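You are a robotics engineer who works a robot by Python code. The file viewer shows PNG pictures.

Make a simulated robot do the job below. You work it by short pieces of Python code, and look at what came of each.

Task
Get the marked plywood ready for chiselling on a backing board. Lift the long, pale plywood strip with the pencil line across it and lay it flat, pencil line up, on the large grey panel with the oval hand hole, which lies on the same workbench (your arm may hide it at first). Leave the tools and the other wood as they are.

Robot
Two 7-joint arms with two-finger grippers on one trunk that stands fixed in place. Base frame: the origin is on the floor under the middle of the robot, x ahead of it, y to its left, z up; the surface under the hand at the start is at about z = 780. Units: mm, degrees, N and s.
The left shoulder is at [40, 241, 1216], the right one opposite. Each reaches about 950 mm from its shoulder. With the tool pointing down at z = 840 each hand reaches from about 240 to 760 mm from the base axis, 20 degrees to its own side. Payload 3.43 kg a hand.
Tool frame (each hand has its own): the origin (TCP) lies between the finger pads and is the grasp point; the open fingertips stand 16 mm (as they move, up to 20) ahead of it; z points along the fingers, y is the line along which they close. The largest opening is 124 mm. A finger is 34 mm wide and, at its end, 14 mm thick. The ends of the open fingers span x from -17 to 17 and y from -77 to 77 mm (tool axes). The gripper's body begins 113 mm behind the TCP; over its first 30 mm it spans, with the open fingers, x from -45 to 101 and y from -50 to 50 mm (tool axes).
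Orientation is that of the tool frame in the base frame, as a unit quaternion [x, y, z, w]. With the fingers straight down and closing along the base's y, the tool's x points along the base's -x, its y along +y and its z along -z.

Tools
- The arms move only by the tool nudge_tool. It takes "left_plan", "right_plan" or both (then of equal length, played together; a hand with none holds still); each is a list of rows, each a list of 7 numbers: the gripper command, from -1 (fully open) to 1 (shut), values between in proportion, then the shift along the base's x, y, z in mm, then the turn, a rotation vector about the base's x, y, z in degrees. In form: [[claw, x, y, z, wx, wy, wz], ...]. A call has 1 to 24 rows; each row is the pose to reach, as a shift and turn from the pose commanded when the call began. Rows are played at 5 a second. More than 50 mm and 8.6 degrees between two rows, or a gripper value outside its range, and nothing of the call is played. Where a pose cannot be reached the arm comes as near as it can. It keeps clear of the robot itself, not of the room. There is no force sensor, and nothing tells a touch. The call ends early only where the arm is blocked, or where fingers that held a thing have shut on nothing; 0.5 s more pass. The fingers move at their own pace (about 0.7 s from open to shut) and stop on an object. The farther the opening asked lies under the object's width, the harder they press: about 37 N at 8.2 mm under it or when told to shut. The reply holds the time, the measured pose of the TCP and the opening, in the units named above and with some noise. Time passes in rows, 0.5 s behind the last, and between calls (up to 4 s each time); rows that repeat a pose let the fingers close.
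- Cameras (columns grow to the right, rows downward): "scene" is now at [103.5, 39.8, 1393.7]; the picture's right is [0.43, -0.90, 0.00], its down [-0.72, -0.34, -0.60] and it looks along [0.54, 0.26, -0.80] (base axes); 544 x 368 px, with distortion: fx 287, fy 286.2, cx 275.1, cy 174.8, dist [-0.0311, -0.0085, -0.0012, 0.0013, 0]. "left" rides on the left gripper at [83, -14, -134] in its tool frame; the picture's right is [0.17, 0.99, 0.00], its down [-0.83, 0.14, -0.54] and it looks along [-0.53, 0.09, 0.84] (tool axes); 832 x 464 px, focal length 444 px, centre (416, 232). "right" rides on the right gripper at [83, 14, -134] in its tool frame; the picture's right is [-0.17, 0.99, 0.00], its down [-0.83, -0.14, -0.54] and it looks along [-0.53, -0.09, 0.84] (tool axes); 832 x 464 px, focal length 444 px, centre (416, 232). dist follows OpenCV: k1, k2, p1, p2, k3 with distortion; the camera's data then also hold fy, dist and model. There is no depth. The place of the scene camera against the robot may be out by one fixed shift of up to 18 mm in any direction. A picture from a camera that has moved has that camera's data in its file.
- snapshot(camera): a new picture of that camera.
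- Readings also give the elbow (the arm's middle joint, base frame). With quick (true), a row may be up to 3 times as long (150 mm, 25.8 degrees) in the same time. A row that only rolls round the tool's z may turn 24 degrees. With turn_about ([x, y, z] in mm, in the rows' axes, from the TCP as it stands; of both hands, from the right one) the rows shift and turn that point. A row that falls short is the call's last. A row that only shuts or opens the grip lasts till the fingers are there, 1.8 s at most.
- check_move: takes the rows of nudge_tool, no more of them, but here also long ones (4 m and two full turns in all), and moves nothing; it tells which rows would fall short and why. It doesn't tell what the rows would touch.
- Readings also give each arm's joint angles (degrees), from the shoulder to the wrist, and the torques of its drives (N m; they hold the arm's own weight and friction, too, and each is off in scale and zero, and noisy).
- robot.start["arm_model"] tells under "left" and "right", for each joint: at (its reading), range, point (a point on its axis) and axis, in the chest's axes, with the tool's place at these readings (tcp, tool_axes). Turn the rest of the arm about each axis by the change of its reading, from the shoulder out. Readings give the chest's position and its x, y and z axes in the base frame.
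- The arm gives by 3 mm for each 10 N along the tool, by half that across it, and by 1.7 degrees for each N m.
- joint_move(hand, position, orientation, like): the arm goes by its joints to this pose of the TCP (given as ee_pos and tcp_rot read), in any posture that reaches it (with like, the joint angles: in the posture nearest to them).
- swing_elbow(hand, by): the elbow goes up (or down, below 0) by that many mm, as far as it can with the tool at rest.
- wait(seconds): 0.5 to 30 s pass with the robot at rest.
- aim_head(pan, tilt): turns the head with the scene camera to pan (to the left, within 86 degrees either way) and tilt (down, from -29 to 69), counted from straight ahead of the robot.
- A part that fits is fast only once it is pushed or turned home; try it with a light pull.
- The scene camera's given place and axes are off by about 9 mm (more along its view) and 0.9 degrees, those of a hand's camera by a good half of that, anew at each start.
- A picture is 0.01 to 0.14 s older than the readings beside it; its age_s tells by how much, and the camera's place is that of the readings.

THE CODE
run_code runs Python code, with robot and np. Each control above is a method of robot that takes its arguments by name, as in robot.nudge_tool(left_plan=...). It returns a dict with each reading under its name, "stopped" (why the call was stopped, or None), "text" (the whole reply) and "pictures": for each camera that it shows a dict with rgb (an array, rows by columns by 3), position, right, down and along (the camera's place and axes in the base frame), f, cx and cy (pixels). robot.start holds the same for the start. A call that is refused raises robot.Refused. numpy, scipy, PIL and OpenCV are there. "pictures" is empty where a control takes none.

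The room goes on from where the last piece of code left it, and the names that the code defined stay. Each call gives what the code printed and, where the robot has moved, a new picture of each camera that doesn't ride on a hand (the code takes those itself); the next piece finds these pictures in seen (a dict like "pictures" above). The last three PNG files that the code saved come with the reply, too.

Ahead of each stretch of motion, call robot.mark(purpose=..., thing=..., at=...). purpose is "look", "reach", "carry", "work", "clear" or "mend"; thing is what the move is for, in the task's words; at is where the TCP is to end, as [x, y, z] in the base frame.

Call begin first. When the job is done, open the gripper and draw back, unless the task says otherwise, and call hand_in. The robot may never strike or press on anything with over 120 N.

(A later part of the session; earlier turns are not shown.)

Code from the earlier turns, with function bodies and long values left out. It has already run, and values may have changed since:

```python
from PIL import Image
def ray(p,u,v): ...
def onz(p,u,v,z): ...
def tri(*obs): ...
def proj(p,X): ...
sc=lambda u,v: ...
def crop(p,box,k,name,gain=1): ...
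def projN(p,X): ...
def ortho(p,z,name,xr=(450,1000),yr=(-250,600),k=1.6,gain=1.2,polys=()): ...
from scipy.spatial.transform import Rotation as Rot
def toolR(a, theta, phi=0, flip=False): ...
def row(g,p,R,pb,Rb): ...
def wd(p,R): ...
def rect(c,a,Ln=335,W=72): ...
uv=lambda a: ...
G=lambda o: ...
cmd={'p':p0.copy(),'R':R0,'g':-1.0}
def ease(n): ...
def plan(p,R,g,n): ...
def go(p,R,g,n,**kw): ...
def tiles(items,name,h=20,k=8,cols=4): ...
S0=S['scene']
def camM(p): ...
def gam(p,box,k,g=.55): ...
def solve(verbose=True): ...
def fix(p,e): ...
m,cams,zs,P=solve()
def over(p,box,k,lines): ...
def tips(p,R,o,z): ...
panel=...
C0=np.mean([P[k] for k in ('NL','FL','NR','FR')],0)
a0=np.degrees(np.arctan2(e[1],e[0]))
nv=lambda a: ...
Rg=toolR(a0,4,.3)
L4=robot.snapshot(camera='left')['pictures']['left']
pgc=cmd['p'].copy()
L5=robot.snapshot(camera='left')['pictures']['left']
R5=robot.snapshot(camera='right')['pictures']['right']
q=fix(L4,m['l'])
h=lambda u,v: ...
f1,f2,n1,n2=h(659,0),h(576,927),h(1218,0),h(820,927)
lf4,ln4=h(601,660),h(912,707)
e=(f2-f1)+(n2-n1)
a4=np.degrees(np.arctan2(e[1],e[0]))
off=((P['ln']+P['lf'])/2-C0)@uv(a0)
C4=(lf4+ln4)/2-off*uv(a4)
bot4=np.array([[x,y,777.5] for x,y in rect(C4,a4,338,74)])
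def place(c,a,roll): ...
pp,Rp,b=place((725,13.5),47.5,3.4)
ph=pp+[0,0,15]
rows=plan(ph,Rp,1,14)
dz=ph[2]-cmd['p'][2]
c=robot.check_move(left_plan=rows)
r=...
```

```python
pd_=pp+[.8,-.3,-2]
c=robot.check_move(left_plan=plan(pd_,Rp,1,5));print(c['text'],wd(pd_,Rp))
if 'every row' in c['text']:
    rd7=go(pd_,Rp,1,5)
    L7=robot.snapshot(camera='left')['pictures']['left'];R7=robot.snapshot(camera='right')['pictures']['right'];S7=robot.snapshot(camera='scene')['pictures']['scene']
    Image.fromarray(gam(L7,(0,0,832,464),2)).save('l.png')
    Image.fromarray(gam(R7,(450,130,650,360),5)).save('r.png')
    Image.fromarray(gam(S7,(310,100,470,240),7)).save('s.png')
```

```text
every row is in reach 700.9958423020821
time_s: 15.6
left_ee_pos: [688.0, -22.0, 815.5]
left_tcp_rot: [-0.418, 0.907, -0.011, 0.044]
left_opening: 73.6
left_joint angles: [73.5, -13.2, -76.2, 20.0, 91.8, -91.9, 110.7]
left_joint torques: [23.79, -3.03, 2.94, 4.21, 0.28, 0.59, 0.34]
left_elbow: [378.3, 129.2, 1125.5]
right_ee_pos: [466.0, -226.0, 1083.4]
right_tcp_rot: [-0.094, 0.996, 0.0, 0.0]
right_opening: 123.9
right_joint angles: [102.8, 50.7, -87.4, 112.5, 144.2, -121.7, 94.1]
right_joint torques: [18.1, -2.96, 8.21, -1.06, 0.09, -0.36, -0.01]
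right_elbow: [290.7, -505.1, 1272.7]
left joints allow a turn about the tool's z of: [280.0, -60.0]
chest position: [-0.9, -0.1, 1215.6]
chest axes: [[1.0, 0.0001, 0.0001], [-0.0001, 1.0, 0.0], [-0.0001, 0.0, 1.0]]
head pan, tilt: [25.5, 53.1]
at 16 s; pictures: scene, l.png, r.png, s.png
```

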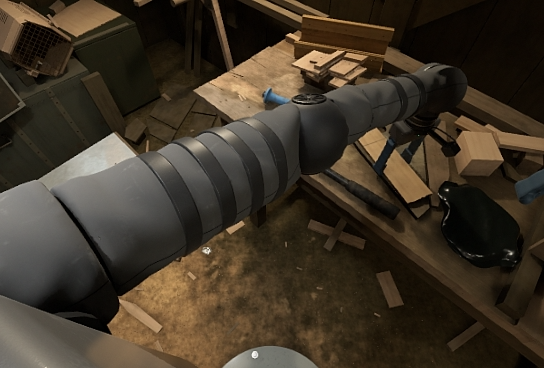

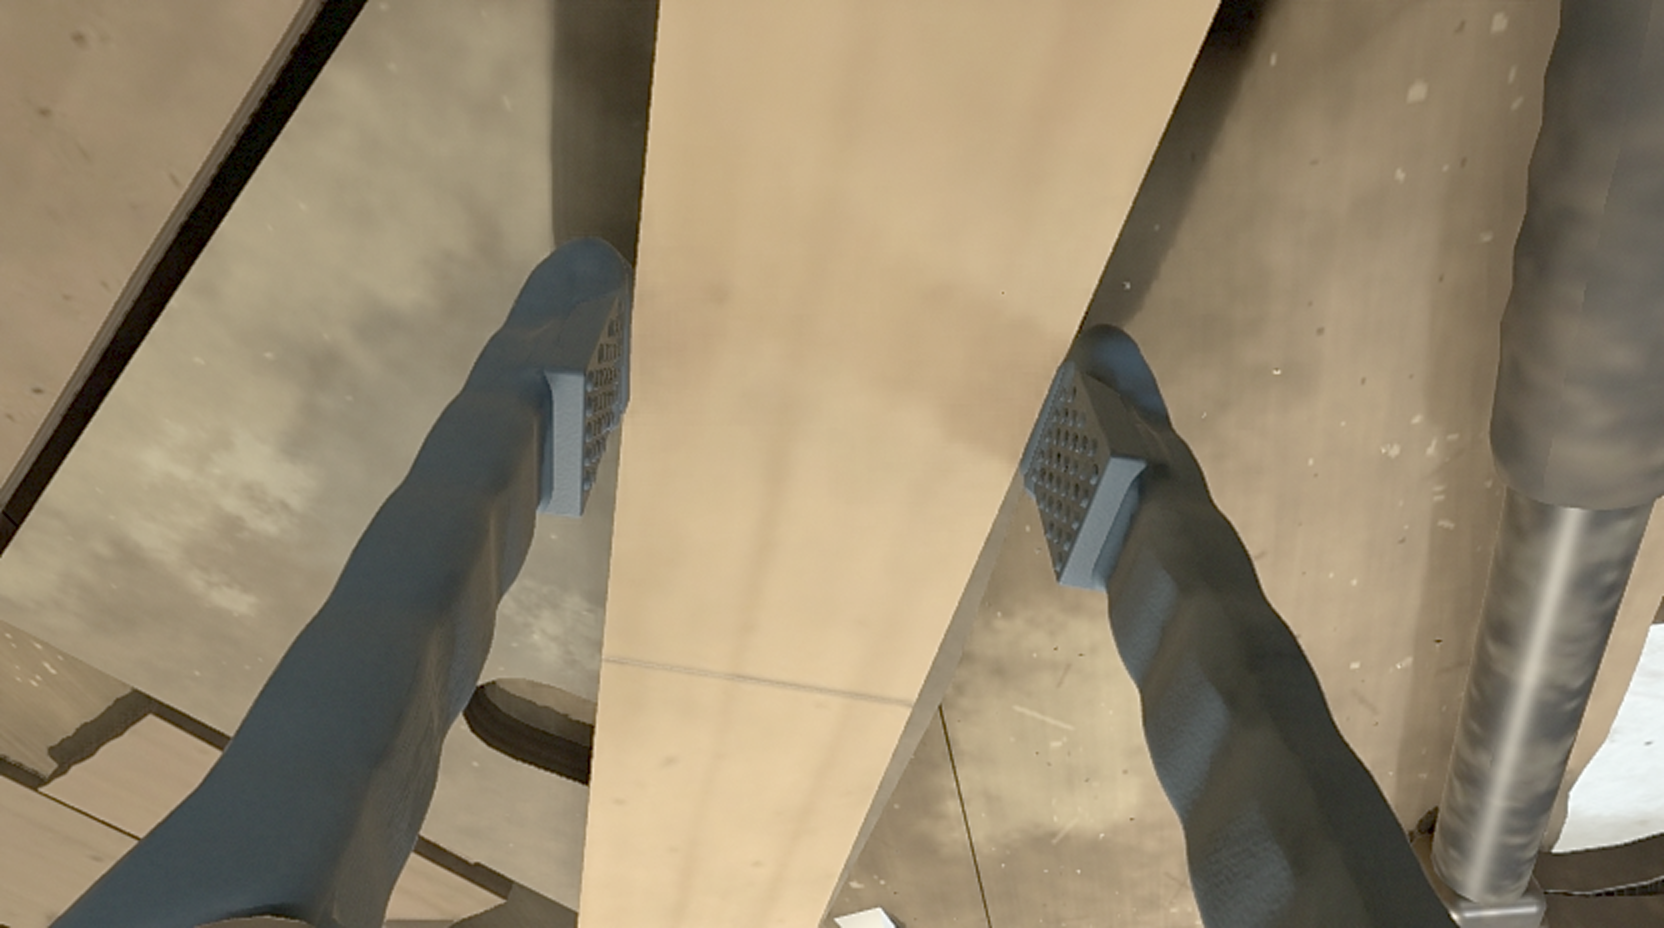

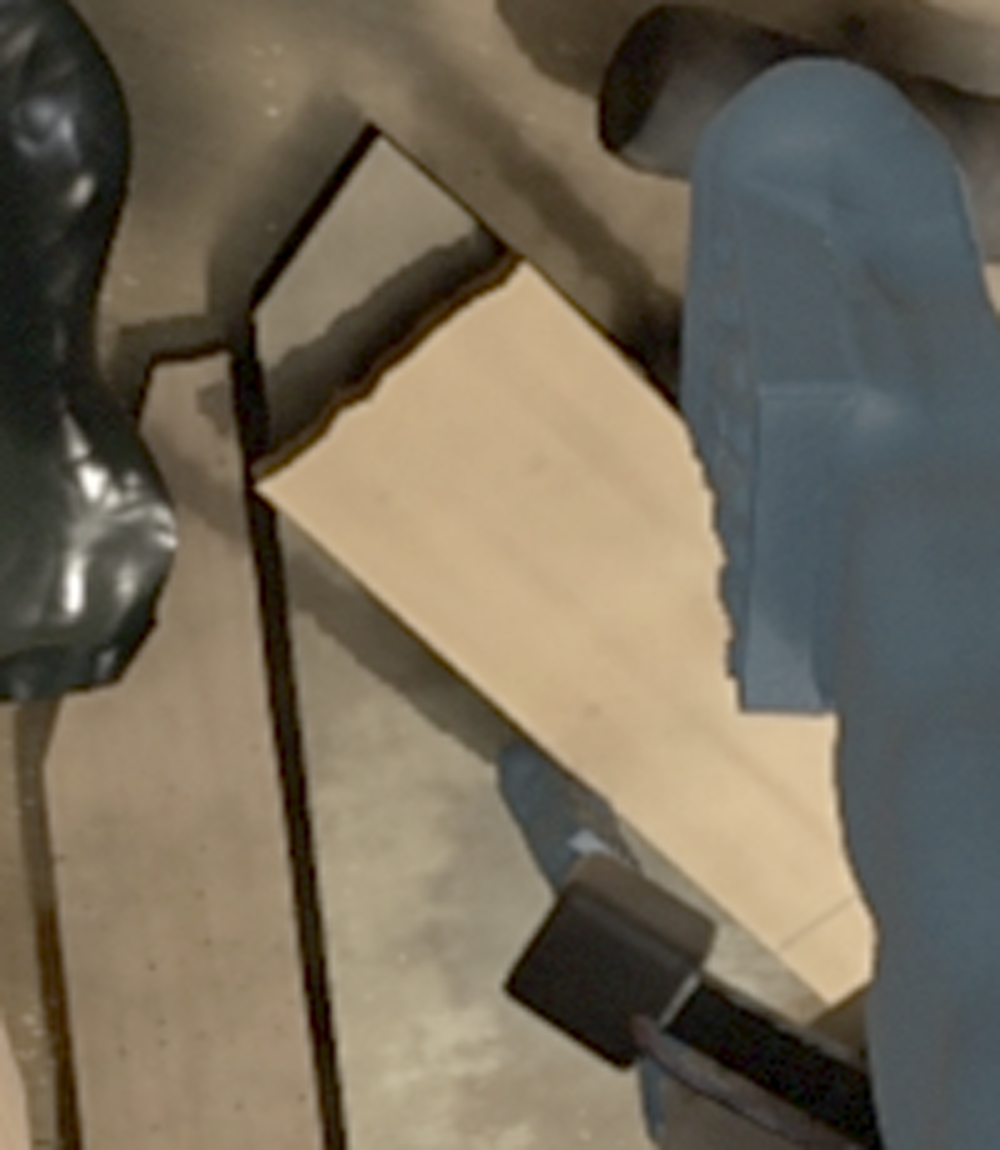

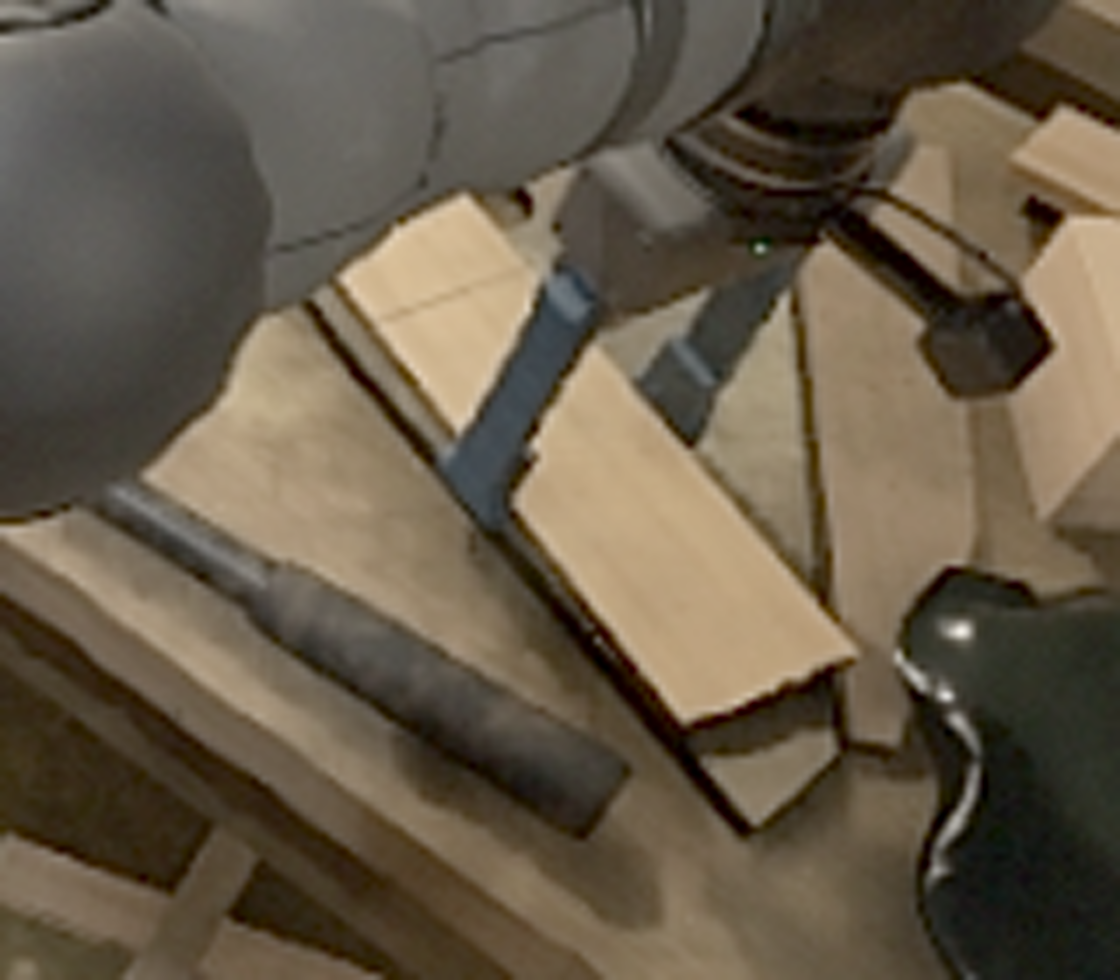

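```python
end=np.array([560,230,960.])
robot.mark(purpose='clear',thing='plywood strip on the grey panel',at=end.tolist())
rows=[[G(76),0,0,0,0,0,0],[G(96),0,0,0,0,0,0],[G(100),-1,1,10,0,0,0],[G(106),-3,2,30,0,0,0],[G(114),-7,8,58,0,0,0]]
s=np.array([-7,8,58.]);e=end-cmd['p']
for t,tz in zip([.07,.19,.33,.48,.63,.77,.88,.96,1],[.3,.52,.69,.81,.9,.95,.98,1,1]):
    x=s+(e-s)*np.array([t,t,tz]);rows.append([-1,*map(float,x),0,0,0])
c=robot.check_move(left_plan=rows);print(c['text'])
if 'every row' in c['text']:
    r=robot.nudge_tool(left_plan=rows);print(r['text'])
    L8=robot.snapshot(camera='left')['pictures']['left'];R8=robot.snapshot(camera='right')['pictures']['right'];S8=robot.snapshot(camera='scene')['pictures']['scene']
    Image.fromarray(np.vstack([L8['rgb'],R8['rgb']])).save('r.png')
    Image.fromarray(np.vstack([gam(S0,(220,20,544,280),3,.7),gam(S8,(220,20,544,280),3,.7)])).save('s.png')
    ortho(fix(S8,m['s']),800,'o2.png',xr=(500,950),yr=(-220,440),k=2,gain=1.4,polys=[panel])
```

```text
every row is in reach
time_s: 19.3
left_ee_pos: [558.1, 230.4, 959.5]
left_tcp_rot: [-0.418, 0.907, -0.017, 0.045]
left_opening: 124.1
left_joint angles: [78.6, 45.1, -76.4, 100.8, 116.6, -115.1, 141.6]
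left_joint torques: [20.03, 2.32, 9.23, 2.43, 0.1, 0.13, 0.41]
left_elbow: [315.7, 477.2, 1167.1]
right_ee_pos: [466.1, -226.1, 1083.3]
right_tcp_rot: [-0.094, 0.996, 0.0, 0.0]
right_opening: 123.9
right_joint angles: [102.7, 50.7, -87.4, 112.5, 144.2, -121.7, 94.1]
right_joint torques: [18.74, -3.28, 8.04, -1.27, 0.09, -0.43, 0.05]
right_elbow: [289.6, -505.5, 1272.9]
left joints allow a turn about the tool's z of: [340.0, -30.0]
chest position: [-0.8, -0.1, 1215.6]
chest axes: [[1.0, 0.0, 0.0], [0.0, 1.0, 0.0], [0.0, 0.0, 1.0]]
head pan, tilt: [25.5, 53.1]
at 19 s; pictures: scene, r.png, s.png, o2.png
```

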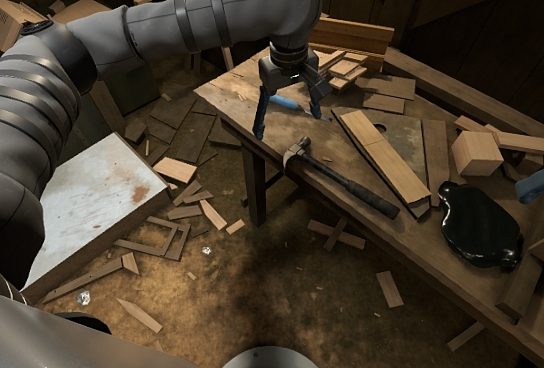

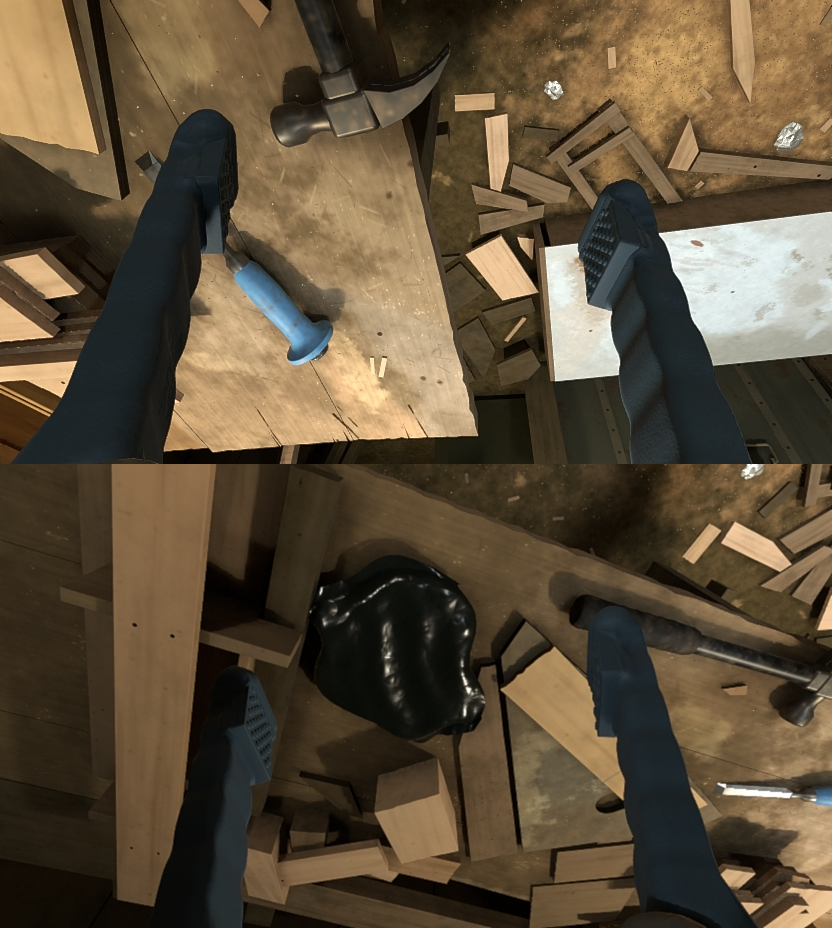

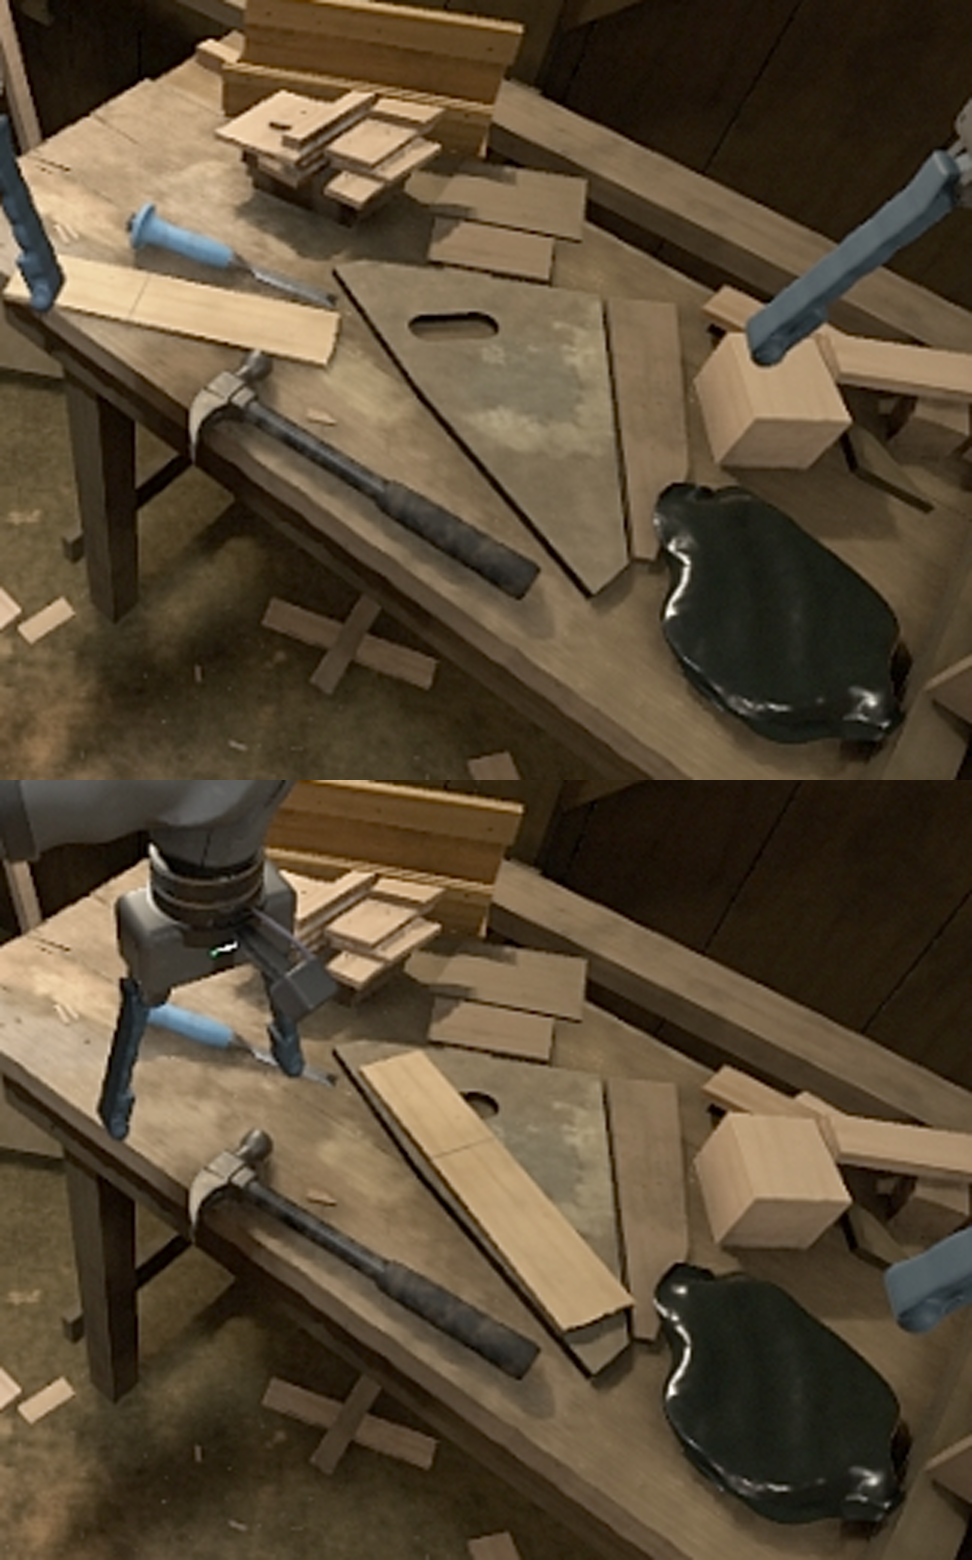

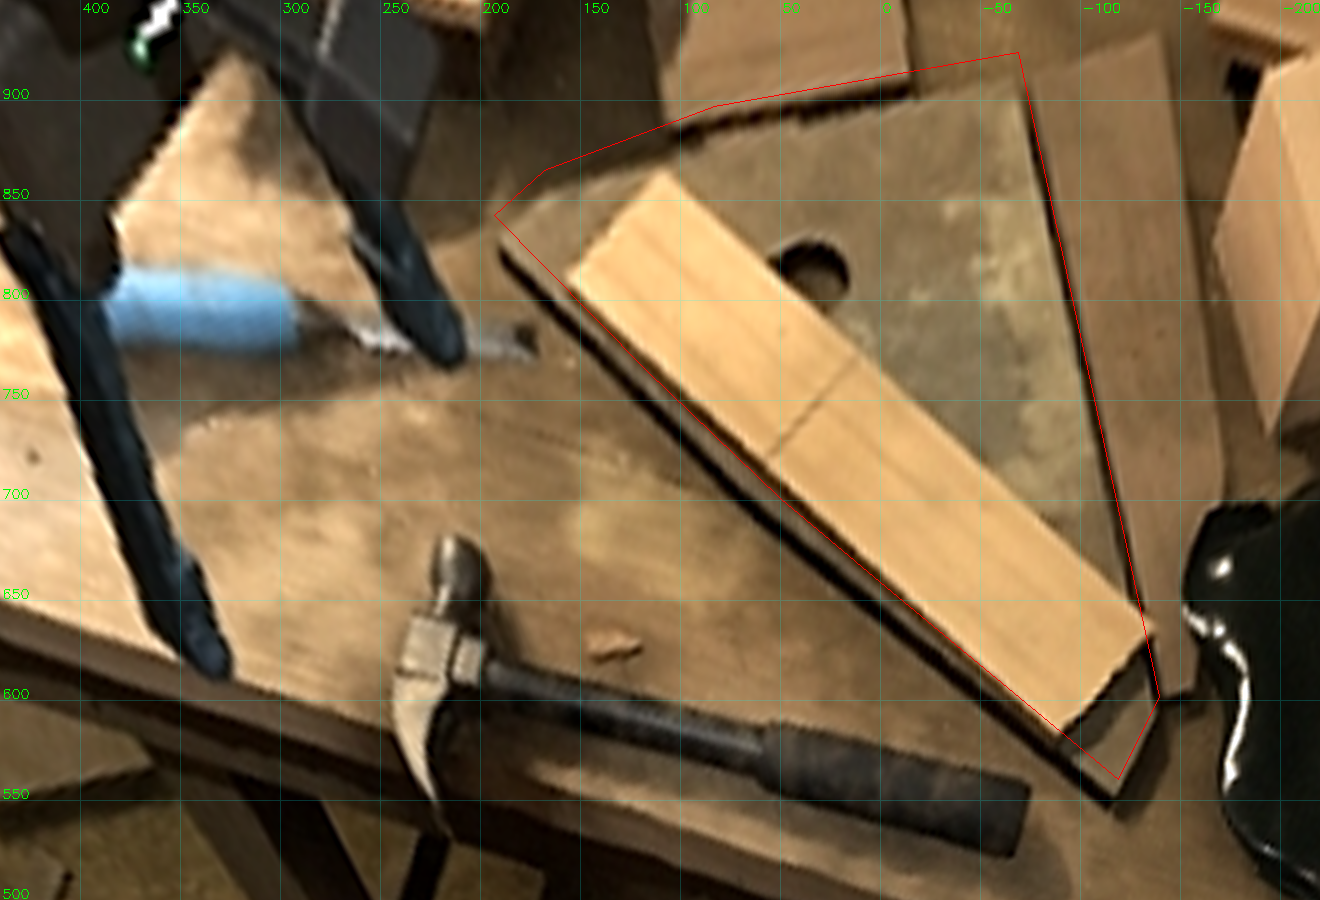

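Request:
hand_in()

```text
Handed in.
```

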